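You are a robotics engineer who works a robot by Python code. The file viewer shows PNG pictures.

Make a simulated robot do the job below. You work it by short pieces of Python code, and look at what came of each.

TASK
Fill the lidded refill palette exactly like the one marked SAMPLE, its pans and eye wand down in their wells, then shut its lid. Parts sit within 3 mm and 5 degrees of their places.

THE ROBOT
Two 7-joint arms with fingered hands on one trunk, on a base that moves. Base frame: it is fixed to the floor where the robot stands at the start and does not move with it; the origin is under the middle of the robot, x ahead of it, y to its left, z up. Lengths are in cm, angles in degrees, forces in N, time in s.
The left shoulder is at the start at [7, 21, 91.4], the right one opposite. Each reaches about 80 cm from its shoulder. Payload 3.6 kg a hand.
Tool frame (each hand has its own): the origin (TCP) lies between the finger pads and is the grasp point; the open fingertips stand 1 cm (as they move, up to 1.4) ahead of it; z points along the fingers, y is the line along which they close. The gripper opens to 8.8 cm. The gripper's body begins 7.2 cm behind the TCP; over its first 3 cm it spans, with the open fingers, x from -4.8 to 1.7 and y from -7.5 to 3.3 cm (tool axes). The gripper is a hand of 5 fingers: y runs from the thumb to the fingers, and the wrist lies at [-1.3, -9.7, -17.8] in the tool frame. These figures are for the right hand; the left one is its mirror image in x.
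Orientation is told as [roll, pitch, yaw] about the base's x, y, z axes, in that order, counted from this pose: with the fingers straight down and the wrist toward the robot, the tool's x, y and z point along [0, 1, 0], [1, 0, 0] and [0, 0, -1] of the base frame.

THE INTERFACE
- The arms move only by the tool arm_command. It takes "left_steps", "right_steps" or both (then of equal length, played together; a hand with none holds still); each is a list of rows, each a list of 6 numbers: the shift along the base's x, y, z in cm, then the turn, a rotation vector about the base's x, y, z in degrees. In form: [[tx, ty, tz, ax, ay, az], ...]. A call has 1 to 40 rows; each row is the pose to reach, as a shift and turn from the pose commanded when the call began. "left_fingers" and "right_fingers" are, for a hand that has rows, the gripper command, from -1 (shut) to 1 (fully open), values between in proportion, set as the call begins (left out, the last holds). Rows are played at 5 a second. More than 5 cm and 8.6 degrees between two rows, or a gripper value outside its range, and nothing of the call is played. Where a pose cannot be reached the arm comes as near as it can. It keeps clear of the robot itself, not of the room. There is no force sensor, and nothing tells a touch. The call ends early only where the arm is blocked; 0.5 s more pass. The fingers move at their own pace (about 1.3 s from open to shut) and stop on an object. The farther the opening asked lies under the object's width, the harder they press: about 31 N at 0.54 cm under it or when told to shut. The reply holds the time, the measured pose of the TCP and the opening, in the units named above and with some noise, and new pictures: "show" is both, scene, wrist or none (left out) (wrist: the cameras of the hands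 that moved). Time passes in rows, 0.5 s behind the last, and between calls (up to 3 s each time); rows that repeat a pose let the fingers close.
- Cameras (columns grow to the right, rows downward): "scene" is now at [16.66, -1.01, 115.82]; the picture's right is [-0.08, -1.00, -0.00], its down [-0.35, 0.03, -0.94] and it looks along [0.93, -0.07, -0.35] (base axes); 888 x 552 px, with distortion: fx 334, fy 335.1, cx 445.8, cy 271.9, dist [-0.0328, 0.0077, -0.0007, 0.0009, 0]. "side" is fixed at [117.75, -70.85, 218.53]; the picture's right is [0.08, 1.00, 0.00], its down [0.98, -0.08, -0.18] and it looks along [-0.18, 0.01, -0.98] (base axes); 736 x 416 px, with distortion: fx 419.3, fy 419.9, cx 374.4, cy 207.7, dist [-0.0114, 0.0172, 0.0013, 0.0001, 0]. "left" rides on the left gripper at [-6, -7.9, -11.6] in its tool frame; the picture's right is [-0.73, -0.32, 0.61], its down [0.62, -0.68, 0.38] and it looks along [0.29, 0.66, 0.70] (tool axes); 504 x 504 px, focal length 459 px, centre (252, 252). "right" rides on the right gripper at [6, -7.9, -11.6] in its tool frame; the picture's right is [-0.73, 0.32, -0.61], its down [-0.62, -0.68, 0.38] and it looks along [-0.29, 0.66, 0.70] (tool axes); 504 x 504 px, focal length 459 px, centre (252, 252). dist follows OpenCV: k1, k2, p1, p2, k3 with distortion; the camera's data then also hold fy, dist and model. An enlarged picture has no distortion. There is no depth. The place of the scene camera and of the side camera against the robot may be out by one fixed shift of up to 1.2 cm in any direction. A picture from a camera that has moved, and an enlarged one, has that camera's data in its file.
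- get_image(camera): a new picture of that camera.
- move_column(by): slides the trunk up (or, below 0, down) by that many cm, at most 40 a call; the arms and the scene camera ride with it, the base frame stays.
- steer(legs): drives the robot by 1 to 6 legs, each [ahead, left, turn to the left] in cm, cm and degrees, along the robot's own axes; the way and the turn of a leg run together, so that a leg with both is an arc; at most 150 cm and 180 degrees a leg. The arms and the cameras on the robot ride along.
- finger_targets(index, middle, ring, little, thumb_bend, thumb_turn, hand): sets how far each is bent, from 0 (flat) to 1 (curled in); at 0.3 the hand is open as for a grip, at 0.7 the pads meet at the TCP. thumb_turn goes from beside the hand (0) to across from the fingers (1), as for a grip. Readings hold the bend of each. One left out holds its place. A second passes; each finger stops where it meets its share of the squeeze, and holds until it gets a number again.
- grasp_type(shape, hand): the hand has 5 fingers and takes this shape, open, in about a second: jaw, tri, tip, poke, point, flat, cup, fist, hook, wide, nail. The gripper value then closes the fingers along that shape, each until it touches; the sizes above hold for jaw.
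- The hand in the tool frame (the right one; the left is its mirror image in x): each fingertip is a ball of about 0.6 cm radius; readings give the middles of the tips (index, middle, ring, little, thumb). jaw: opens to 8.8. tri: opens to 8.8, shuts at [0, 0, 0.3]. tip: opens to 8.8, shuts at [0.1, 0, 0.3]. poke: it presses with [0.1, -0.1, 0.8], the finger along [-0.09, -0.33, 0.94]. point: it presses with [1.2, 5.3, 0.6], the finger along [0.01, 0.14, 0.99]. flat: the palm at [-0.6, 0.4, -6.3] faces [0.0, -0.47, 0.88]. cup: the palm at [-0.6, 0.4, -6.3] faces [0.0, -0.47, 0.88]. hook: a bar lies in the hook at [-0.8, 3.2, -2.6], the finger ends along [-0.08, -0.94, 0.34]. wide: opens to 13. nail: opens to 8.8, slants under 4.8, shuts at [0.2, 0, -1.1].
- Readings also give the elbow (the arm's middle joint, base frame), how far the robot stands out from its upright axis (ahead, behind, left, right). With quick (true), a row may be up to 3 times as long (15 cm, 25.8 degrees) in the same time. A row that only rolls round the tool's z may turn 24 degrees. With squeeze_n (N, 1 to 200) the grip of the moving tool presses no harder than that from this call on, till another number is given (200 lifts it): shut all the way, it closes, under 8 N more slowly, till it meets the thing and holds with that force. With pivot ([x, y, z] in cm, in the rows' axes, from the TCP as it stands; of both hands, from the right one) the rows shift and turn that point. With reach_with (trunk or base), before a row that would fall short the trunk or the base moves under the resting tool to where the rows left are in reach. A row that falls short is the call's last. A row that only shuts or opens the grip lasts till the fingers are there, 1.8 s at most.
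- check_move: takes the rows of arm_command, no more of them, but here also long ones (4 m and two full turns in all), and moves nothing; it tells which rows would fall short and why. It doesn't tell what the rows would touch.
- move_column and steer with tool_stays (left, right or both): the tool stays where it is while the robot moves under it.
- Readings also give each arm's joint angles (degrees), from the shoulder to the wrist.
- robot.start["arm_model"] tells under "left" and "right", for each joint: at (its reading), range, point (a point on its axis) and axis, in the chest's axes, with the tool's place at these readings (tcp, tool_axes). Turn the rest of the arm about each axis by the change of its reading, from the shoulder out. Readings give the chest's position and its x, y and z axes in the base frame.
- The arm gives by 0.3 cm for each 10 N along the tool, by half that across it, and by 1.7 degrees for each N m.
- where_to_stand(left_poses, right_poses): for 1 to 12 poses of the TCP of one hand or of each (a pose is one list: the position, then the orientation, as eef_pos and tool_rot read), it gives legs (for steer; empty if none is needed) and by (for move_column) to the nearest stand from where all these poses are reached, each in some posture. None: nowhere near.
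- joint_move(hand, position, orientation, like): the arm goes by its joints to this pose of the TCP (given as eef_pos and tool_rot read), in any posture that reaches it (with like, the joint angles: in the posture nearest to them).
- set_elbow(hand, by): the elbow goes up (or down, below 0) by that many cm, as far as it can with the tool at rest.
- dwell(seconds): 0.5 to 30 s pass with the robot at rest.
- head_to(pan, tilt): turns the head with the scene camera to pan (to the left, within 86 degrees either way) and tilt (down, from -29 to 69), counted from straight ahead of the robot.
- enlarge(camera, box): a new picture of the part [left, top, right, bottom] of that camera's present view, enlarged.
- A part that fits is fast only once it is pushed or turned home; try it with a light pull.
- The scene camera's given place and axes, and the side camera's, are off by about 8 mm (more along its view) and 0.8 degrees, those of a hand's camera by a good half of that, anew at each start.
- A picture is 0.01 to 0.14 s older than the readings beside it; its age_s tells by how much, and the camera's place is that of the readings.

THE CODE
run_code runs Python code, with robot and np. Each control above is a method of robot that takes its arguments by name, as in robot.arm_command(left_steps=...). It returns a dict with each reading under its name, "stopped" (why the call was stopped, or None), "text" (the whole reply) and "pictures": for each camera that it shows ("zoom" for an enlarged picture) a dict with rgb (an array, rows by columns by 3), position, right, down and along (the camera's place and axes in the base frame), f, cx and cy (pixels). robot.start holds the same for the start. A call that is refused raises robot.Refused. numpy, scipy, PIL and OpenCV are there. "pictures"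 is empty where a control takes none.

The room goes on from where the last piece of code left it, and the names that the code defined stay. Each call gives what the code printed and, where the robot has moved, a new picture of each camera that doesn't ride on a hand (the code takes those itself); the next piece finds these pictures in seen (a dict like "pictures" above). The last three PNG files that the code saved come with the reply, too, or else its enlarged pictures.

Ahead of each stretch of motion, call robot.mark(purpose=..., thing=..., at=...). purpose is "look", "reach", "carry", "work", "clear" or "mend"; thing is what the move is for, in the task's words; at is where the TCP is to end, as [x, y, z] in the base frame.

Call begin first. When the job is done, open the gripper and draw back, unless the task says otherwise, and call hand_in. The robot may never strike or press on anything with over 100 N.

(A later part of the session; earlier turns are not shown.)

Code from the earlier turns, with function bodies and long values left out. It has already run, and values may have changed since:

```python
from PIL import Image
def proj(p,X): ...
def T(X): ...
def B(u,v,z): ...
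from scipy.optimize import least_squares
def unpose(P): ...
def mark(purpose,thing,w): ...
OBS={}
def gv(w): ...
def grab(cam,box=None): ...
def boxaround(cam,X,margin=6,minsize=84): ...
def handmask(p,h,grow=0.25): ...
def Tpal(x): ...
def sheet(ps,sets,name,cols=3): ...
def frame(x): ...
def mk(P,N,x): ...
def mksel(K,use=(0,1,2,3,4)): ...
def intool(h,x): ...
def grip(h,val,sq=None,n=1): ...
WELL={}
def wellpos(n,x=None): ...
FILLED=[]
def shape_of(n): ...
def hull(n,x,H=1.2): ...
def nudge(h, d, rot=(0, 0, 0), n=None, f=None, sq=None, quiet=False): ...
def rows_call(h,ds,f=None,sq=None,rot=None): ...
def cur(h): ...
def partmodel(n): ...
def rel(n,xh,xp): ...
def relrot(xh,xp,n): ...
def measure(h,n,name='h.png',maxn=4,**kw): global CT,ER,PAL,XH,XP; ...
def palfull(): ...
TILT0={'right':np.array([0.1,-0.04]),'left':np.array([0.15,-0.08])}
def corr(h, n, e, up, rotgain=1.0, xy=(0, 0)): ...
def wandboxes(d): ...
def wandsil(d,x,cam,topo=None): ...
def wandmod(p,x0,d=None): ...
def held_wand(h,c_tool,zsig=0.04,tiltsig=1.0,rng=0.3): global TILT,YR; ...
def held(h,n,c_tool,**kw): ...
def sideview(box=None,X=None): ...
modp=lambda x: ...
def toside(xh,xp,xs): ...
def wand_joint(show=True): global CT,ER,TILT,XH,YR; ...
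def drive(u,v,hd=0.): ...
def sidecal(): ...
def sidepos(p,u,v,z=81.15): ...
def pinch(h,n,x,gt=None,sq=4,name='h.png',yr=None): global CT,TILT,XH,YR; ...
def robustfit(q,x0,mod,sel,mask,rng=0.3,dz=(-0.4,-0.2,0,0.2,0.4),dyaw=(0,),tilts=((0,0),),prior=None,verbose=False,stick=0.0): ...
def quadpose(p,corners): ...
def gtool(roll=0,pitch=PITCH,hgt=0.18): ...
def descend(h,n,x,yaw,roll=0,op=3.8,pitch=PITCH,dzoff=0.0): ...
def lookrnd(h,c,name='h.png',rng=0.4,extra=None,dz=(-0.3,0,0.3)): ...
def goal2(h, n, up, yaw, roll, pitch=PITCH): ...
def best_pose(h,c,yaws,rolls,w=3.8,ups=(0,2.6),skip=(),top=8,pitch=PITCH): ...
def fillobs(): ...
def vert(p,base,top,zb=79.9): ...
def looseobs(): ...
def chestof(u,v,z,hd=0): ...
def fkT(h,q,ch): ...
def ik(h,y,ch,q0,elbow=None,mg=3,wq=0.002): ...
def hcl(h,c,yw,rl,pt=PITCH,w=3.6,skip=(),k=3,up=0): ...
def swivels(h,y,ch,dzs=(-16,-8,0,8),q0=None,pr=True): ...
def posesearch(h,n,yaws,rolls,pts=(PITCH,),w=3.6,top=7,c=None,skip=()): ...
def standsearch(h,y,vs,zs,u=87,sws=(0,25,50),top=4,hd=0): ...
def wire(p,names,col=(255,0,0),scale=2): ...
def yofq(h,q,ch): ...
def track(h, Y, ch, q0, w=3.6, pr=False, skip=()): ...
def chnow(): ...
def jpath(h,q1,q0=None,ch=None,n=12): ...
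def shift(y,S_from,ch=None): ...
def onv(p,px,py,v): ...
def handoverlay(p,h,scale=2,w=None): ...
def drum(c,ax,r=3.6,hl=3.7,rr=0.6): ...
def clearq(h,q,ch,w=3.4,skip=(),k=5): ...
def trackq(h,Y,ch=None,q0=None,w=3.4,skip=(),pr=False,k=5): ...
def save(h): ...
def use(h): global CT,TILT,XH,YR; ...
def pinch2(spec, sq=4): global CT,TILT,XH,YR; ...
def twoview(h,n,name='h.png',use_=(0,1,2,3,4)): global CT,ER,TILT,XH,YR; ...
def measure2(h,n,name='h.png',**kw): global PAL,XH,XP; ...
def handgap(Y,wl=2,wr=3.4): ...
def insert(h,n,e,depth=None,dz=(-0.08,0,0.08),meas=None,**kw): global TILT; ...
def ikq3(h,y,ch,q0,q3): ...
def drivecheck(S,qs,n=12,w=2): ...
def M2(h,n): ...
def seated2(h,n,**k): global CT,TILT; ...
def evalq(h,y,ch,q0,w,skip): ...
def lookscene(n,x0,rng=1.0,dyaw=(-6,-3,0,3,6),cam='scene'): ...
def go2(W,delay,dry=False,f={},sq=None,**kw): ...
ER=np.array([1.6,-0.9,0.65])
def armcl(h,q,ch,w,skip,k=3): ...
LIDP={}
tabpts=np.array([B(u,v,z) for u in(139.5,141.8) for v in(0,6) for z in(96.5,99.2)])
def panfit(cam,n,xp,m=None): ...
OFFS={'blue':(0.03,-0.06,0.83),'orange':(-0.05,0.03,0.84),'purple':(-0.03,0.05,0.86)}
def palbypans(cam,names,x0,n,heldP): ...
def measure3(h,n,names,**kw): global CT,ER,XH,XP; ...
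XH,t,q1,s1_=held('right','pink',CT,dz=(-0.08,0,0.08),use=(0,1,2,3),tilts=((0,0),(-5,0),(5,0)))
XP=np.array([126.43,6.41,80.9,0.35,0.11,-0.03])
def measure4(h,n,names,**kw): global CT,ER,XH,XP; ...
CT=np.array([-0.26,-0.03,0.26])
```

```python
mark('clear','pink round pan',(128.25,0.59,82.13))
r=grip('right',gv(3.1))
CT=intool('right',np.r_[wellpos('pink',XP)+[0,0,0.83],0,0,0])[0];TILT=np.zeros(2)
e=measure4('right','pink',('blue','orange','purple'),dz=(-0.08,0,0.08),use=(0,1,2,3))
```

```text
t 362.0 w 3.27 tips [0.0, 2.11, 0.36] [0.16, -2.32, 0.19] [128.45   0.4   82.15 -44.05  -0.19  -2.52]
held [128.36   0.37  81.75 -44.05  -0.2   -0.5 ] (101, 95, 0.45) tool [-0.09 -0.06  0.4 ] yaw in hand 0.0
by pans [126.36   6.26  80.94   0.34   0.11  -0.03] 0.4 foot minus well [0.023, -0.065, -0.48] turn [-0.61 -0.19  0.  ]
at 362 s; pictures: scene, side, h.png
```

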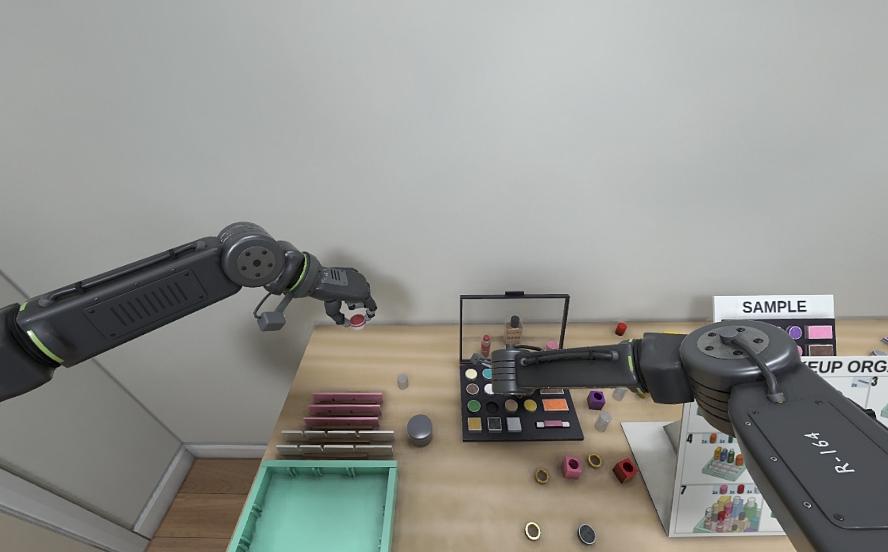

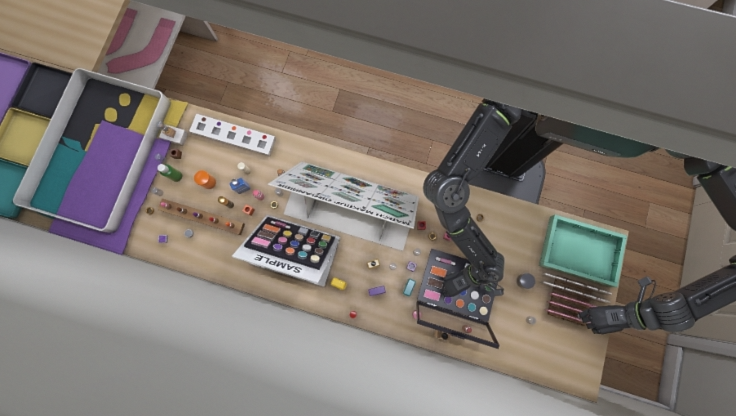

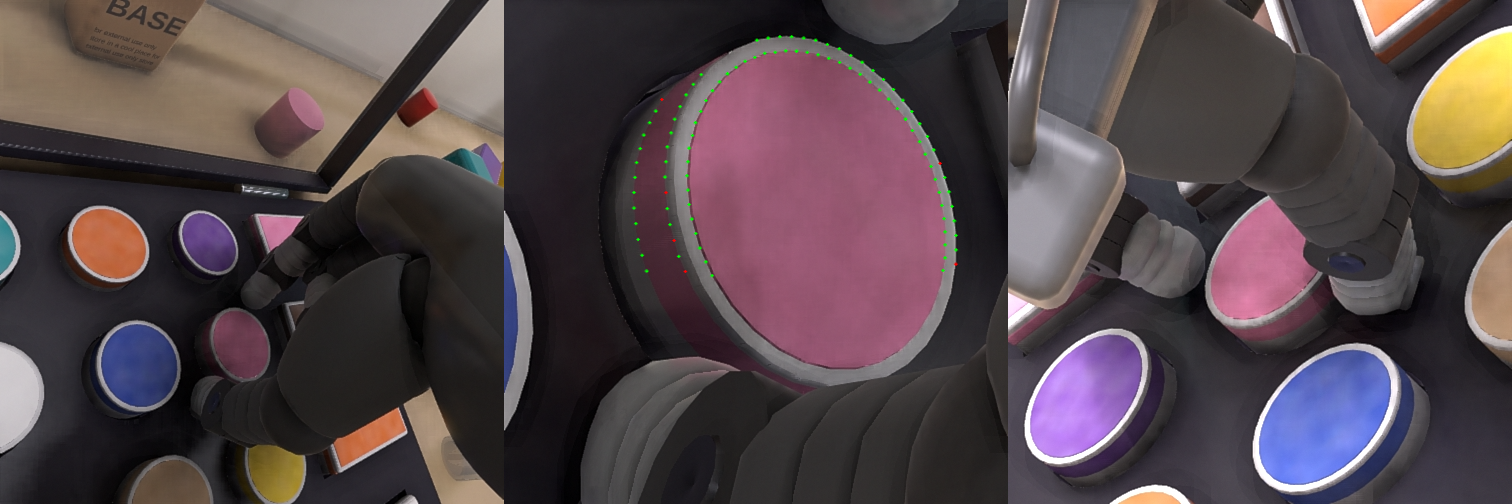

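```python
FILLED.append('pink');PAL=np.array([126.17,6.36,81.05,0.22,0,0]);fillobs();use('left')
XH,t,q2,s2_=held('left','red',CT,dz=(-0.1,0,0.1));CT=t[0].copy()
gl=tuple(map(float,goal2('left','red',0.9,-51,10)));print(gl)
pr=unpose(cur('right'))
wr=[(pr[0],pr[1],85.5,pr[3],0,-2.6),(127.5,-1,92,-22,0,-3),(126.3,-7,101,15,0,-3),(125,-16,105,52,0,-3)]
wl=[(125.5,24,102,-63,10,-3),(124.6,12.5,93,-54,10,-3),(gl[0],gl[1],87,-51,10,-3),gl]
Y=go2({'left':wl,'right':wr},{'left':6},dry=True,v0=0.6,vmax=3.7)
trackq('right',Y['right'],w=3.3,skip=('in_pink',),pr=True);trackq('left',Y['left'],w=2.6);handgap(Y,2.6,3.3)
```

```text
held [126.19  32.77 105.39 -70.28  -0.46  -0.98] (119, 106, 0.3) tool [0.02 0.02 0.3 ] yaw in hand 0.0
(124.1310299252305, 8.284974483307971, 83.54194746523443, -51.0, 10.0, -3.0)
20 rows; every row is in reach
0 [128.5   0.4  82.7 -44.   -0.2  -2.5] [76, 22, -118, 80, 42, -74, 125] 0.0 [(0.85, 'in_brownrect', 'tips'), (0.87, 'in_purple', 'tips'), (0.88, 'in_blue', 'tips')]
1 [128.5   0.4  84.3 -44.   -0.   -2.6] [78, 24, -117, 83, 43, -75, 124] 0.0 [(1.89, 'in_blue', 'tips'), (2.0, 'in_brownrect', 'tips'), (2.02, 'in_pinkrect', 'tips')]
2 [128.4   0.3  86.9 -42.8   0.   -2.7] [81, 26, -117, 88, 44, -77, 123] 0.0 [(4.27, 'in_yellow', 'tips'), (4.28, 'in_blue', 'tips'), (4.42, 'in_brownrect', 'tips')]
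3 [128.1  -0.   88.9 -36.6   0.   -2.8] [84, 29, -118, 93, 42, -75, 119] 0.0 [(6.08, 'in_yellow', 'tips'), (6.35, 'in_brownrect', 'tips'), (6.38, 'in_pinkrect', 'tips')]
4 [127.8  -0.4  90.2 -30.3   0.   -2.9] [87, 33, -119, 98, 40, -72, 115] 0.0 [(7.31, 'in_yellow', 'tips'), (7.61, 'in_brownrect', 'tips'), (7.66, 'in_pinkrect', 'tips')]
5 [127.6  -0.8  91.5 -23.9   0.   -3. ] [89, 36, -120, 102, 39, -68, 111] 0.0 [(8.46, 'lidwin', 'tips'), (8.49, 'tealbox', 'curled'), (8.59, 'in_yellow', 'tips')]
6 [127.3  -1.4  93.2 -17.6   0.   -3. ] [92, 40, -121, 105, 38, -64, 105] 0.0 [(8.98, 'lidT', 'index'), (9.0, 'palette', 'tips'), (9.0, 'table', 'tips')]
7 [127.1  -2.3  95.  -11.2   0.   -3. ] [95, 44, -122, 108, 39, -60, 98] 0.0 [(9.0, 'palette', 'tips'), (9.0, 'table', 'tips'), (9.11, 'lidT', 'index')]
8 [126.9  -3.3  96.7  -4.9   0.   -3. ] [99, 48, -123, 110, 41, -54, 90] 0.0 [(9.0, 'palette', 'tips'), (9.0, 'table', 'tips'), (9.54, 'lidT', 'index')]
9 [126.7  -4.4  98.3   1.5   0.   -3. ] [102, 52, -124, 111, 44, -49, 81] 0.0 [(9.0, 'palette', 'tips'), (9.0, 'table', 'tips'), (9.65, 'card', 'flange')]
10 [126.5  -5.6  99.7   7.8   0.   -3. ] [106, 55, -126, 111, 49, -43, 70] 0.0 [(8.54, 'card', 'flange'), (9.0, 'palette', 'tips'), (9.0, 'table', 'tips')]
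11 [126.3  -6.8 100.9  14.2   0.   -3. ] [110, 58, -128, 110, 57, -37, 57] 0.0 [(7.68, 'card', 'flange'), (9.0, 'palette', 'tips'), (9.0, 'table', 'tips')]
12 [126.1  -8.1 101.8  20.6   0.   -3. ] [113, 61, -130, 109, 67, -32, 41] 0.0 [(7.07, 'card', 'flange'), (9.0, 'palette', 'tips'), (9.0, 'table', 'tips')]
13 [125.9  -9.5 102.7  26.9   0.   -3. ] [114, 63, -130, 107, 81, -31, 20] 0.0 [(6.83, 'card', 'flange'), (9.0, 'palette', 'tips'), (9.0, 'table', 'tips')]
14 [125.7 -11.  103.5  33.3   0.   -3. ] [112, 66, -126, 104, 95, -33, 0] 0.0 [(6.98, 'card', 'flange'), (9.0, 'palette', 'tips'), (9.0, 'table', 'tips')]
15 [125.4 -12.6 104.1  39.6   0.   -3. ] [109, 68, -122, 100, 107, -37, -19] 0.0 [(6.25, 'card', 'thumb'), (9.0, 'palette', 'tips'), (9.0, 'table', 'tips')]
16 [125.3 -14.  104.6  44.8   0.   -3. ] [107, 69, -118, 96, 115, -41, -32] 0.0 [(5.64, 'card', 'thumb'), (9.0, 'palette', 'tips'), (9.0, 'table', 'tips')]
17 [125.1 -15.  104.8  48.6   0.   -3. ] [106, 70, -116, 93, 120, -45, -40] 0.0 [(5.42, 'card', 'thumb'), (9.0, 'palette', 'tips'), (9.0, 'table', 'tips')]
18 [125.  -15.7 105.   51.    0.   -3. ] [105, 70, -115, 91, 123, -47, -45] 0.0 [(5.39, 'card', 'thumb'), (9.0, 'palette', 'tips'), (9.0, 'table', 'tips')]
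19 [125. -16. 105.  52.   0.  -3.] [105, 70, -115, 91, 124, -48, -47] 0.0 [(5.4, 'card', 'thumb'), (9.0, 'palette', 'tips'), (9.0, 'table', 'tips')]
right 20 worst [(0.85, 'in_brownrect', 'tips', 0), (0.87, 'in_purple', 'tips', 0), (0.88, 'in_blue', 'tips', 0), (0.88, 'in_pinkrect', 'tips', 0), (1.08, 'in_yellow', 'tips', 0)] end q [105, 70, -115, 91, 124, -48, -47] [ 91. -31. 127.]
left 20 worst [(1.21, 'in_blacksq', 'tips', 19), (1.24, 'in_green', 'tips', 19), (1.43, 'in_tan', 'tips', 19), (1.49, 'in_goldsq', 'tips', 19), (1.74, 'in_white', 'tips', 19)] end q [58, 11, -91, 79, 29, -46, 34] [105.  41. 109.]
gap between hands 17.6 2
at 362 s; pictures: scene, side, 2323_zoom.png
```

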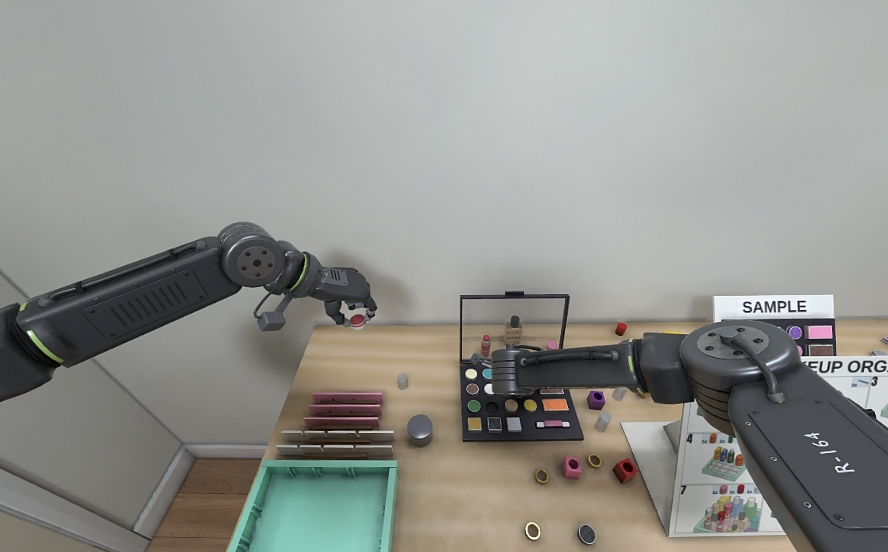

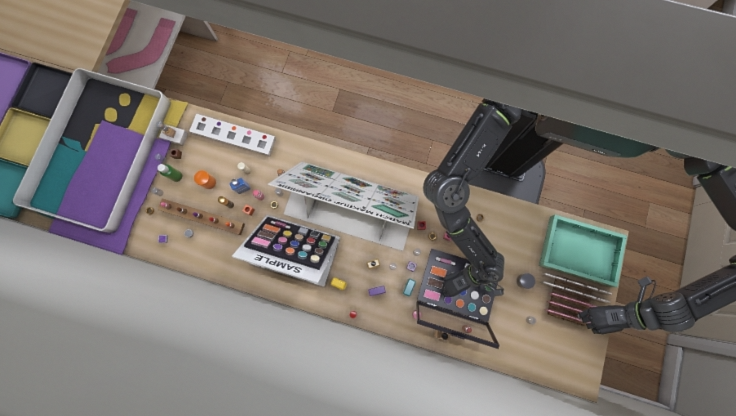

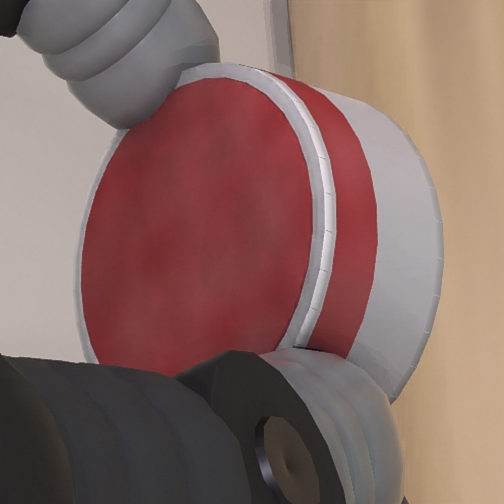

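```python
mark('carry','red round pan',gl)
r=go2({'left':wl,'right':wr},{'left':6},v0=0.6,vmax=3.7)
TILT=np.zeros(2);e=measure('left','red',dz=(-0.1,0,0.1))
PALO=np.array([126.15,6.55,80.97,0.3]);e2=twoview('left','red','h2.png')
for n in('tan','blue','yellow','blacksq','silversq','white'):
    try:
        x,q,s=panfit('left',n,XP);o,R=Tpal(XP);OFFS[n]=R.T@(frame(x)[0]-o)-WELL[n]
    except Exception as ex: print(n,ex)
```

```text
left [124.12   8.18  83.52 -51.06   9.98  -3.12] w 2.22 elbow [105.45  41.42 108.84] q [57.8, 11.4, -91.9, 79.6, 28.4, -45.2, 34.8]
right [124.91 -15.82 104.8   52.07   0.25  -3.08] w 3.08 elbow [ 90.93 -31.63 126.77] q [101.6, 70.6, -110.2, 91.8, 121.0, -48.8, -44.9]
t 367.4 chest [ 72.12  17.47 125.24] stopped None
held [124.2    8.2   83.23 -51.06  -0.64  -1.33] (122, 103, 0.32) tool [0.02 0.02 0.3 ] yaw in hand 0.0
palette [126.17   6.41  80.95   0.27   0.05  -0.05] (82, 81, 0.09)
foot minus well [-0.007, -0.185, 0.984] turn [-1.49 -0.28  0.  ]
other cam palette [126.1    6.56  80.97   0.3    0.1   -0.04] (16, 16, 0.27)
two views: score 130 tool [0.04 0.06 0.36] foot minus well [0.041, -0.196, 0.932] turn [-1.4 -0.2  0. ]
left tan top minus well [0.03, -0.01, 0.86] turn [-0.1, -0.4, 0.0] (164, 147, 0.41)
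left blue top minus well [-0.03, -0.04, 0.86] turn [0.0, -0.3, 0.0] (102, 89, 0.29)
left yellow top minus well [-0.0, -0.04, 0.85] turn [-0.1, -0.2, 0.0] (165, 141, 0.36)
left blacksq top minus well [0.07, 0.01, 0.76] turn [0.0, -0.2, -1.0] (105, 94, 0.19)
left silversq top minus well [0.02, 0.06, 0.81] turn [-0.1, 0.1, -0.0] (135, 104, 0.33)
left white top minus well [-0.71, 0.16, 1.35] turn [-1.0, 0.8, 0.0] (40, 38, 0.32)
at 367 s; pictures: scene, side, h.png, h2.png
```

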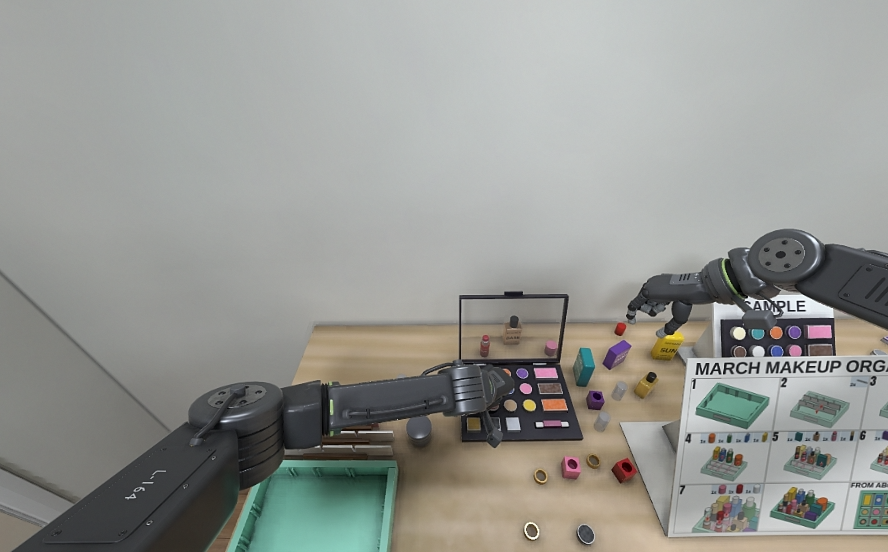

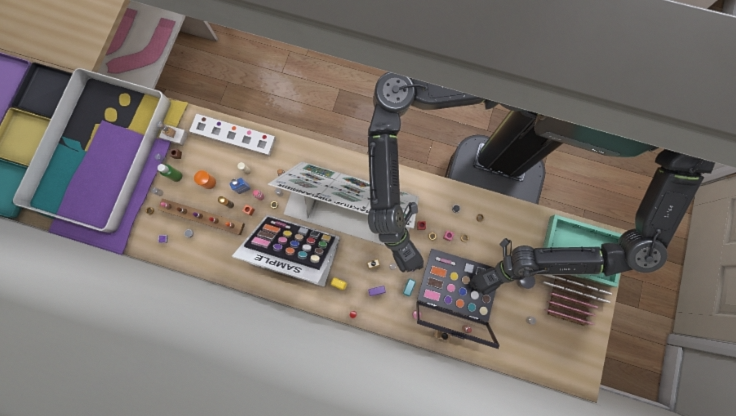

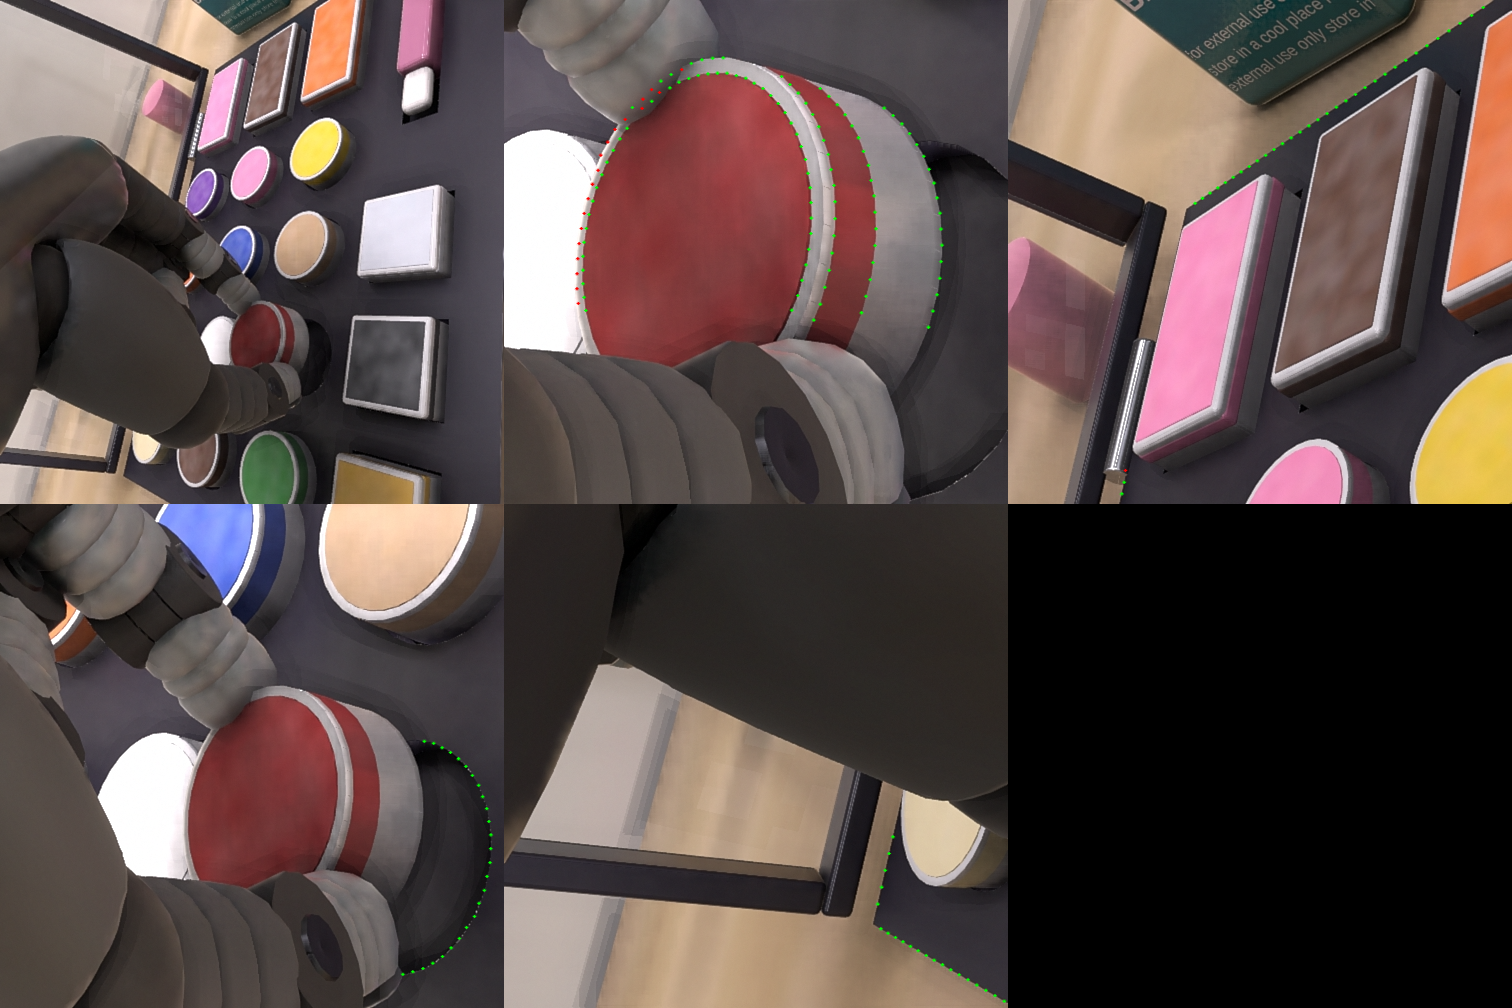

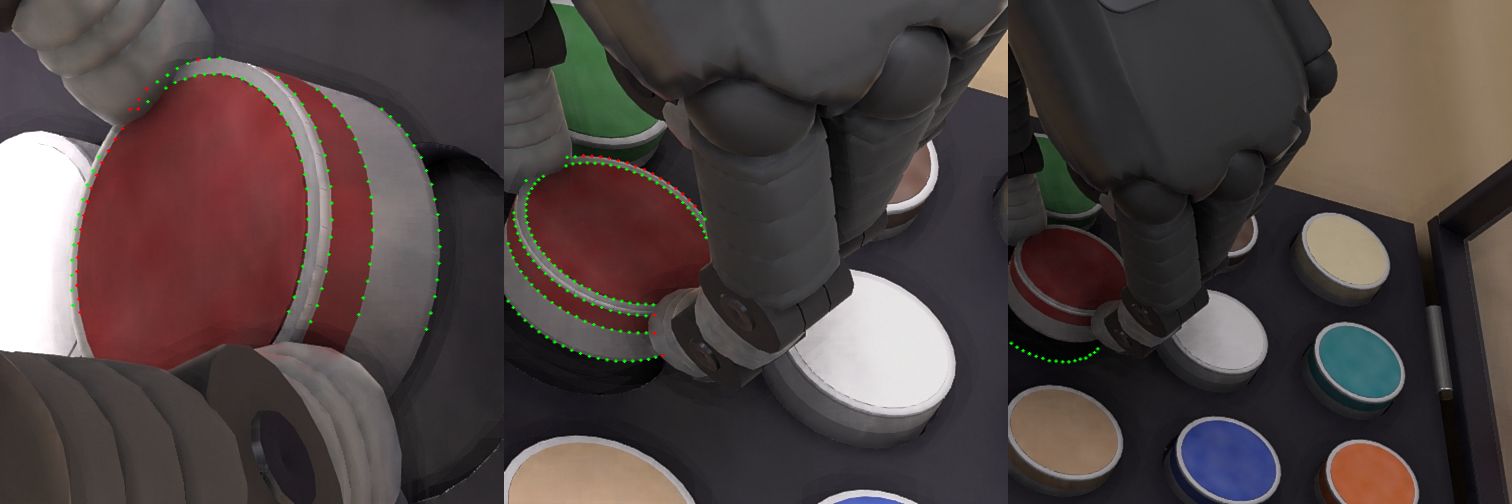

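```python
mark('carry','red round pan',(124.12,8.37,82.25))
d,rot=corr('left','red',(e+e2)/2,0.13,0.8);print(d,rot)
nudge('left',d,rot,n=3);TILT=TILT*0.2;CT=np.array([0.02,0.03,0.31])
e=measure4('left','red',('tan','yellow','blacksq'),dz=(-0.08,0,0.08))
```

```text
[-0.01  0.16 -0.83] [1.12 0.16 0.  ]
t 368.4 left [124.11   8.41  82.75 -51.21  10.7   -2.32] moved [-0.01  0.23 -0.77] asked [-0.01  0.16 -0.83] w 2.22
held [124.17   8.44  82.48 -51.21   0.1   -0.49] (121, 107, 0.36) tool [0.01 0.   0.28] yaw in hand 0.0
by pans [126.12   6.36  81.01   0.21   0.12  -0.1 ] 0.5 foot minus well [0.012, 0.133, 0.176] turn [-0.44 -0.29  0.  ]
at 368 s; pictures: scene, side, h.png
```

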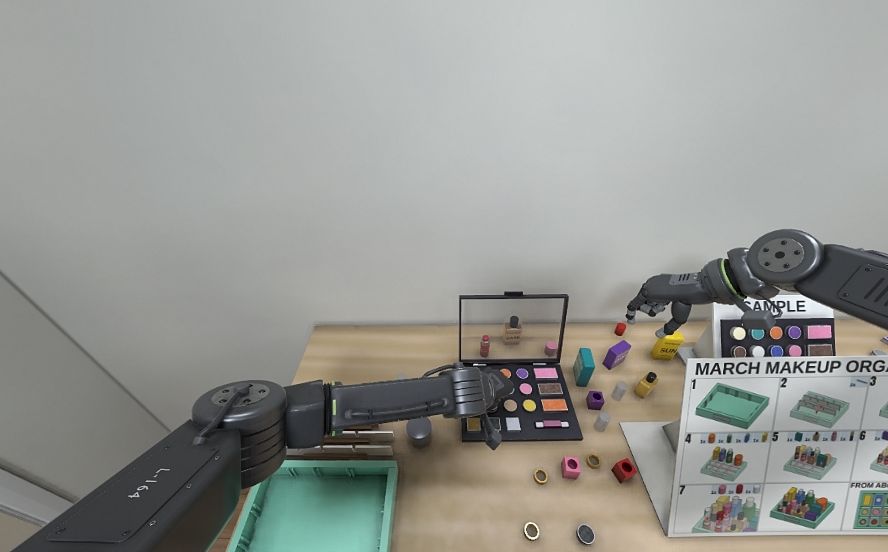

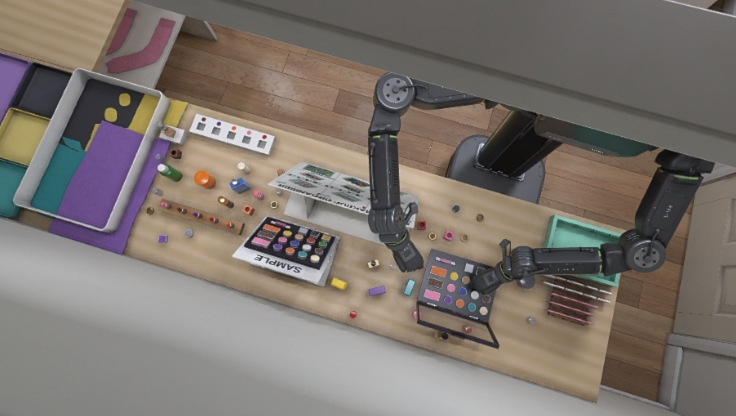

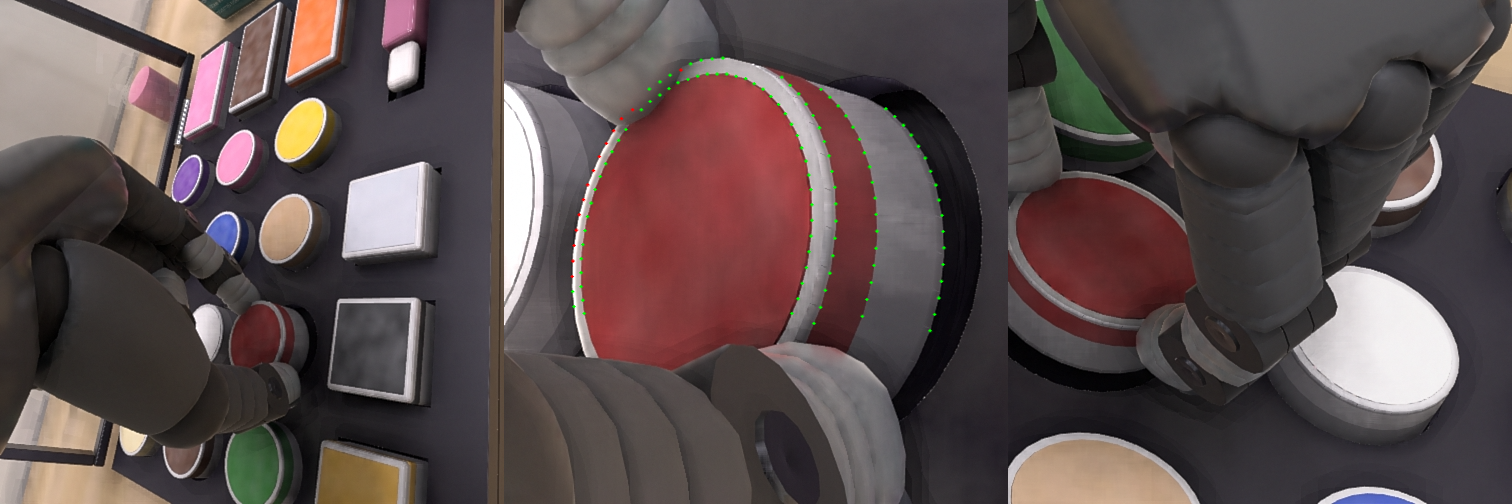

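```python
nudge('left',(-0.025,-0.115,-0.07),n=1)
e=measure4('left','red',('tan','yellow','blacksq'),dz=(-0.08,0,0.08))
```

```text
t 369.2 left [124.05   8.29  82.77 -51.23  10.76  -2.29] moved [-0.05 -0.12  0.01] asked [-0.03 -0.12 -0.07] w 2.22
held [124.11   8.32  82.5  -51.23   0.13  -0.48] (120, 107, 0.33) tool [ 0.01 -0.    0.28] yaw in hand 0.0
by pans [126.17   6.37  81.15   0.42   0.23  -0.02] 1.8 foot minus well [-0.089, 0.01, 0.046] turn [-0.53 -0.38  0.  ]
at 369 s; pictures: scene, side, h.png
```

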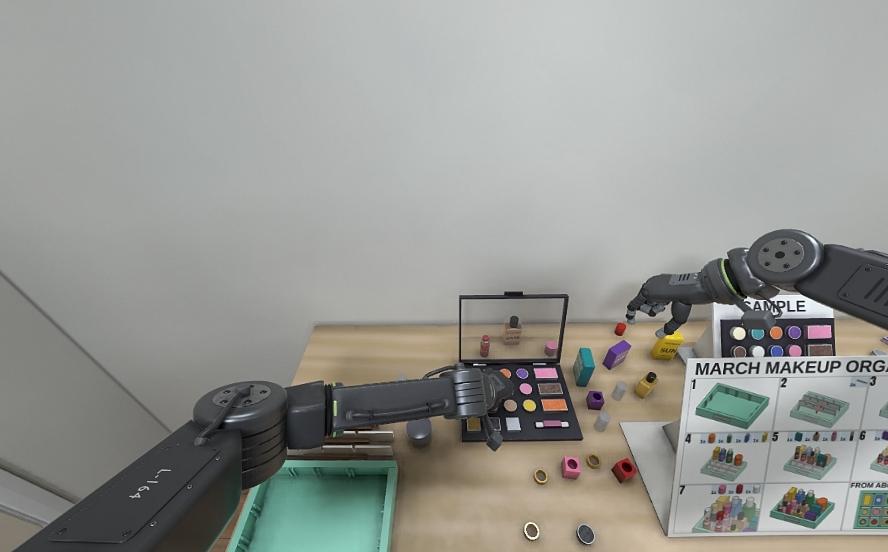

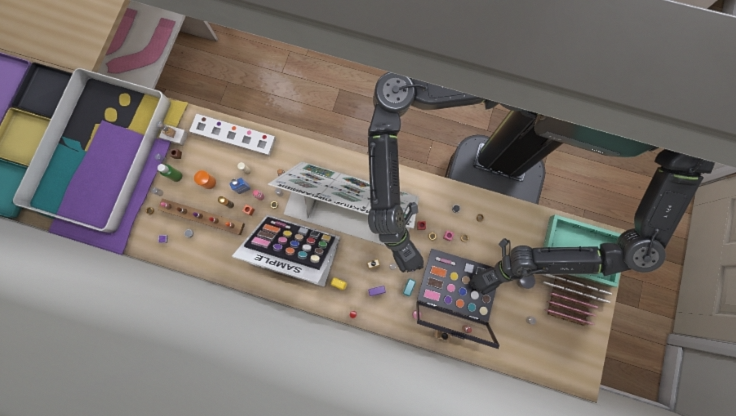

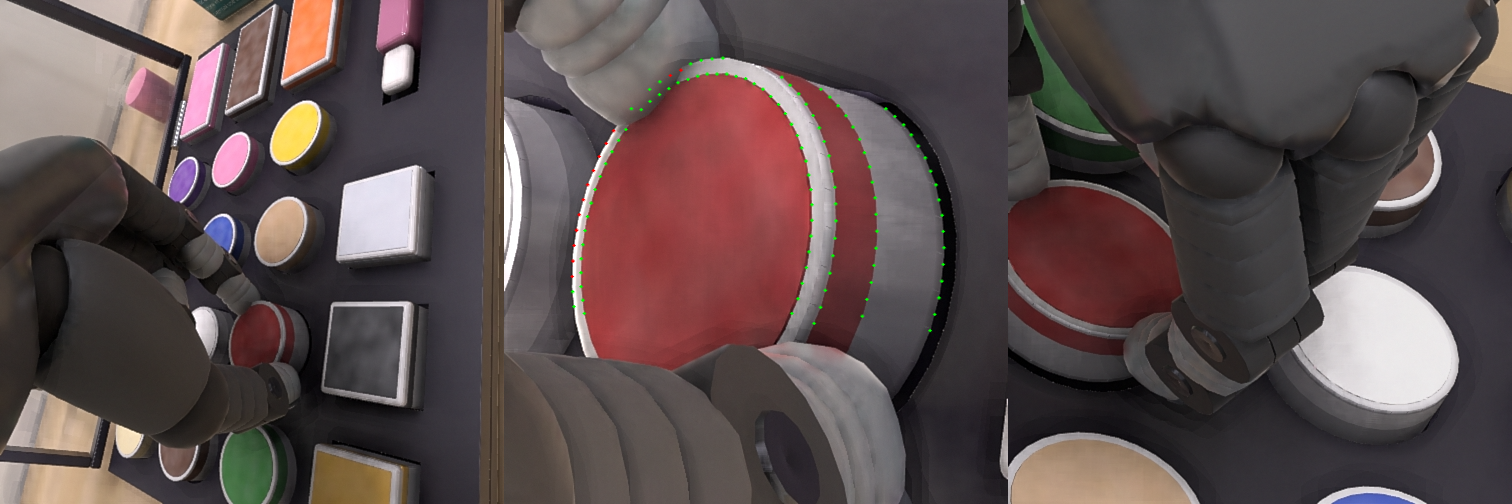

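```python
r=rows_call('left',[(0.05,-0.005,-0.04),(0.05,-0.005,-0.2),(0.05,-0.005,-0.37)])
e=measure4('left','red',('tan','yellow','blacksq'),dz=(-0.08,0,0.08),use=(0,1,2,3),tilts=((0,0),(-5,0),(5,0)))
```

```text
t 370.1 left [124.07   8.21  82.38 -51.27  10.76  -2.28] moved [ 0.01 -0.08 -0.39] asked [ 0.05 -0.01 -0.37] w 2.21
held [124.17   8.23  82.06 -51.27   0.3   -0.65] (104, 88, 0.3) tool [0.04 0.03 0.33] yaw in hand 0.0
by pans [126.15   6.32  81.07   0.2    0.11  -0.1 ] 0.7 foot minus well [-0.002, -0.041, -0.301] turn [-0.43 -0.54  0.  ]
at 370 s; pictures: scene, side, h.png
```

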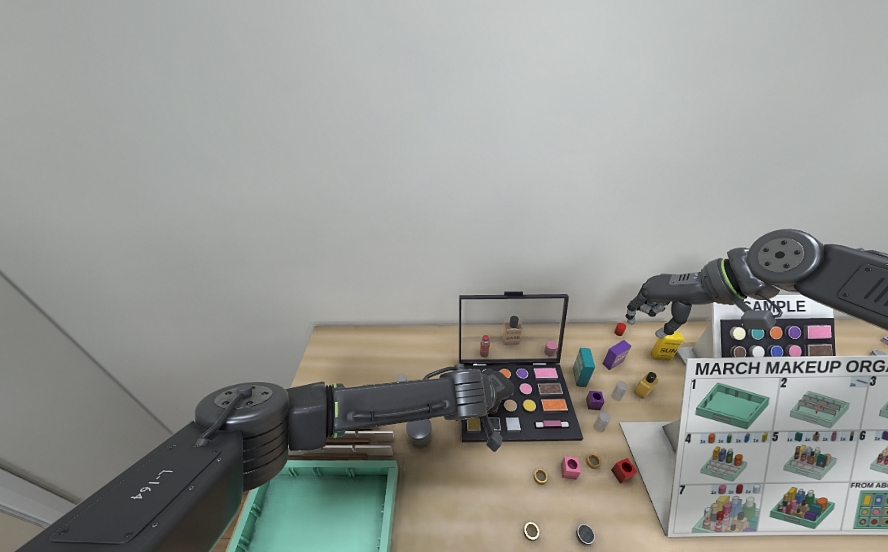

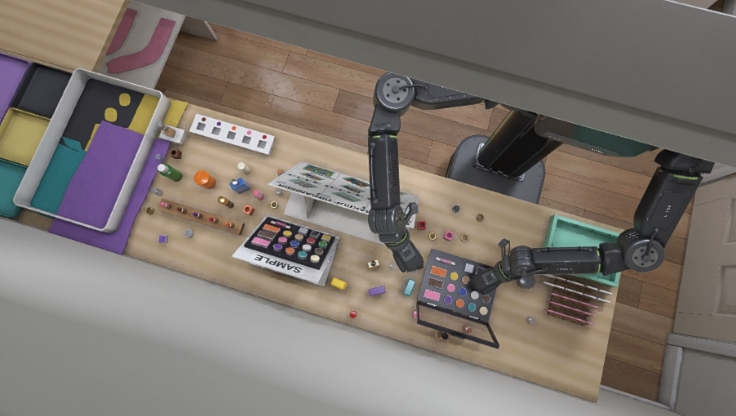

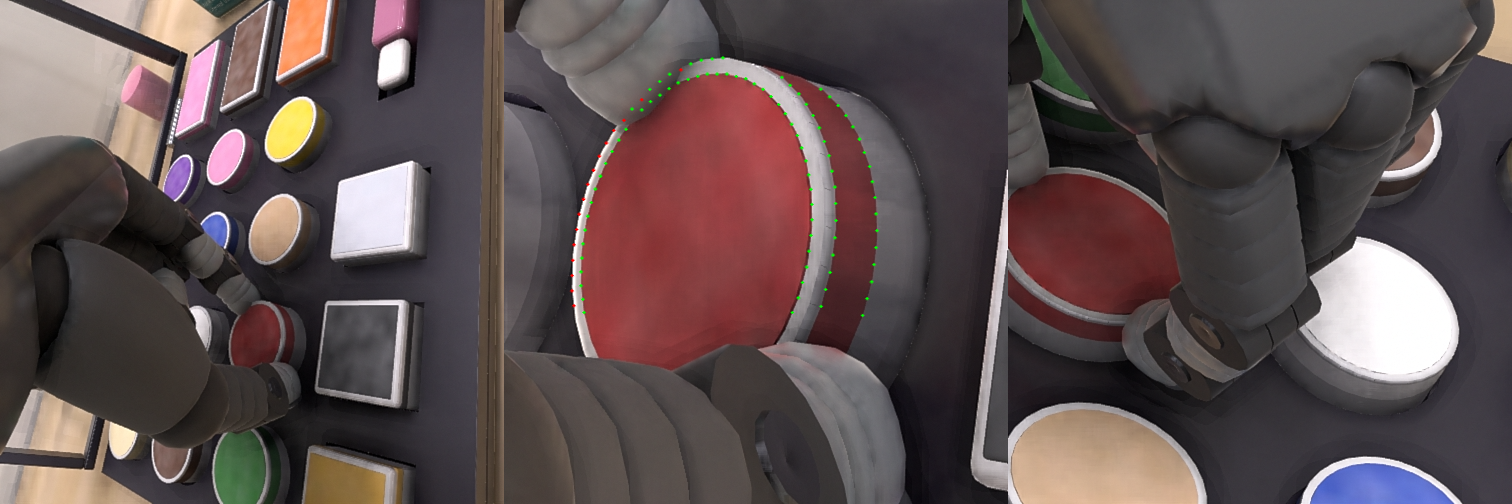

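```python
mark('clear','red round pan',(124.07,8.21,82.38))
r=grip('left',gv(3.1))
CT=intool('left',np.r_[wellpos('red',XP)+[0,0,0.83],0,0,0])[0];TILT=np.zeros(2)
e=measure4('left','red',('tan','yellow','blacksq'),dz=(-0.08,0,0.08),use=(0,1,2,3))
```

```text
t 371.3 w 3.13 tips [-0.01, 2.07, 0.33] [0.05, -2.31, 0.34] [124.08   8.23  82.37 -51.25  10.78  -2.25]
held [124.18   8.21  81.91 -51.25   0.39  -0.36] (104, 84, 0.35) tool [-0.02  0.06  0.47] yaw in hand 0.0
by pans [126.15   6.32  81.07   0.18   0.13  -0.09] 0.4 foot minus well [-0.002, -0.061, -0.46] turn [-0.17 -0.44  0.  ]
at 371 s; pictures: scene, side, h.png
```

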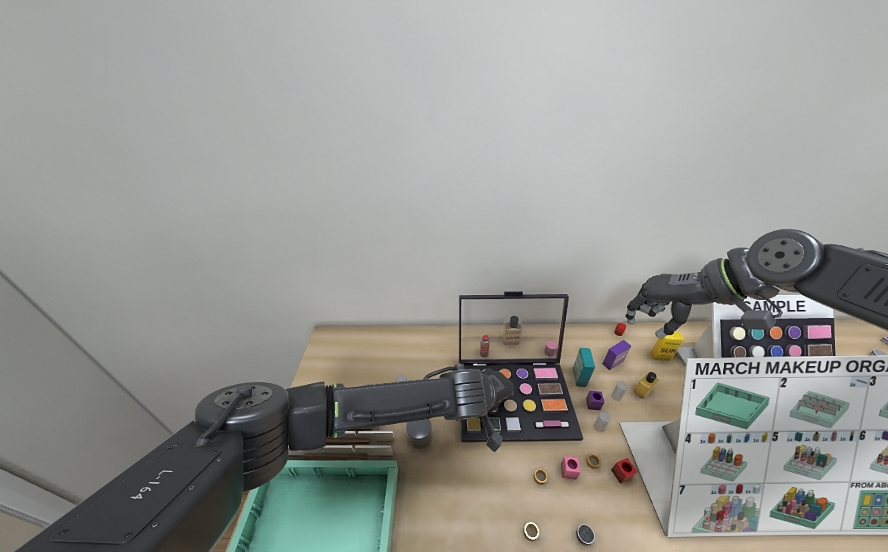

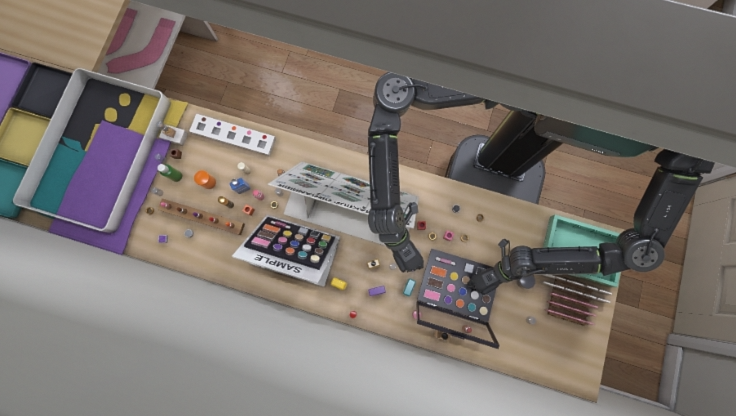

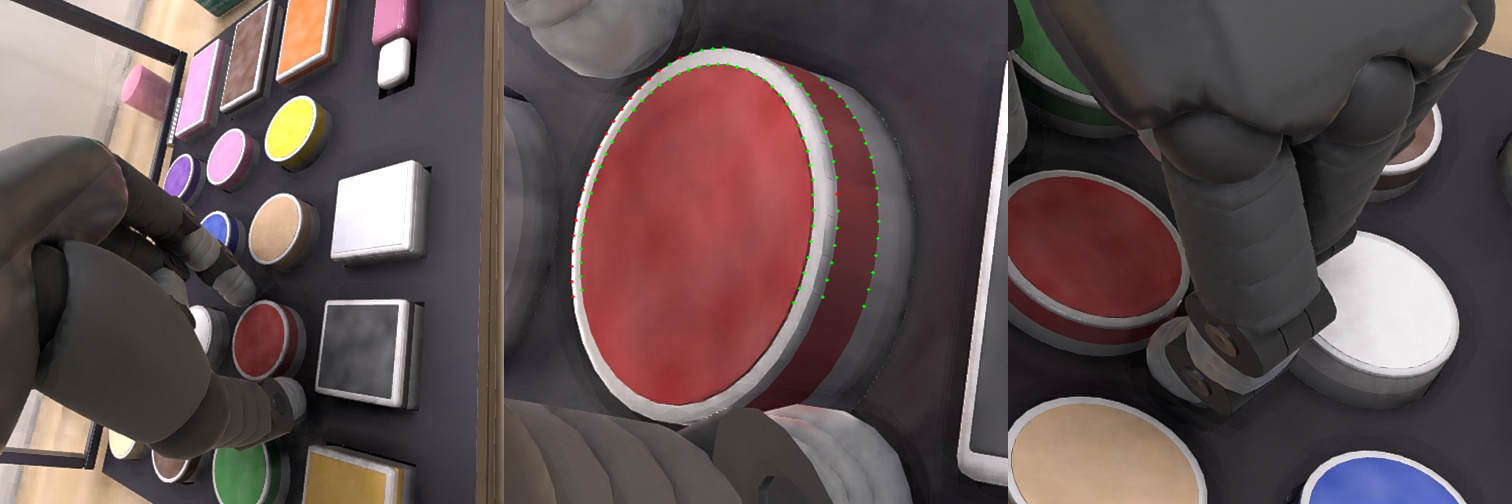

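```python
FILLED.append('red');PAL=np.array([126.17,6.36,81.05,0.22,0,0]);fillobs()
LIDP['right3']=grab('right');q=proj(LIDP['right3'],tabpts);print(q.min(0),q.max(0))
LIDP['right3_tab']=grab('right',boxaround('right',tabpts,8))
hp=np.array([B(u,v,z) for u in(133.5,137) for v in(-9.5,-3) for z in(80,83)]);LIDP['right3_h']=grab('right',boxaround('right',hp,8))
hp2=np.array([B(u,v,z) for u in(133.5,137) for v in(10,15.5) for z in(80,83)]);LIDP['left3_h']=grab('left',boxaround('left',hp2,8))
sheet([LIDP[k] for k in('right3','right3_tab','right3_h','left2','left2_tab','left3_h')],[[]]*6,'h.png',cols=3)
Image.fromarray(np.vstack([LIDP['scene_tab']['rgb'][:,:736],LIDP['side_tab']['rgb']])).save('z0.png')
for k in('lidwin','lidL','lidT','lidtab'): print(k,OBS[k])
```

```text
[262.34  87.49] [323.14 173.92]
lidwin ('b', array([138.57,   2.98,  89.21]), array([ 0.15, 11.82,  8.57]), array([[ 0.96,  0.  ,  0.27],
       [ 0.  ,  1.  ,  0.  ],
       [-0.27,  0.  ,  0.96]]))
lidL ('b', array([138.08,  14.6 ,  89.35]), array([0.62, 0.2 , 8.55]), array([[ 0.96,  0.  ,  0.27],
       [ 0.  ,  1.  ,  0.  ],
       [-0.27,  0.  ,  0.96]]))
lidT ('b', array([140.32,   2.98,  97.37]), array([ 0.62, 11.82,  0.26]), array([[ 0.96,  0.  ,  0.29],
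       [ 0.  ,  1.  ,  0.  ],
       [-0.29,  0.  ,  0.96]]))
lidtab ('b', array([140.81,   3.  ,  97.87]), array([0.3 , 2.1 , 0.47]), array([[ 0.96,  0.  ,  0.27],
       [ 0.  ,  1.  ,  0.  ],
       [-0.27,  0.  ,  0.96]]))
at 371 s; pictures: h.png, z0.png
```

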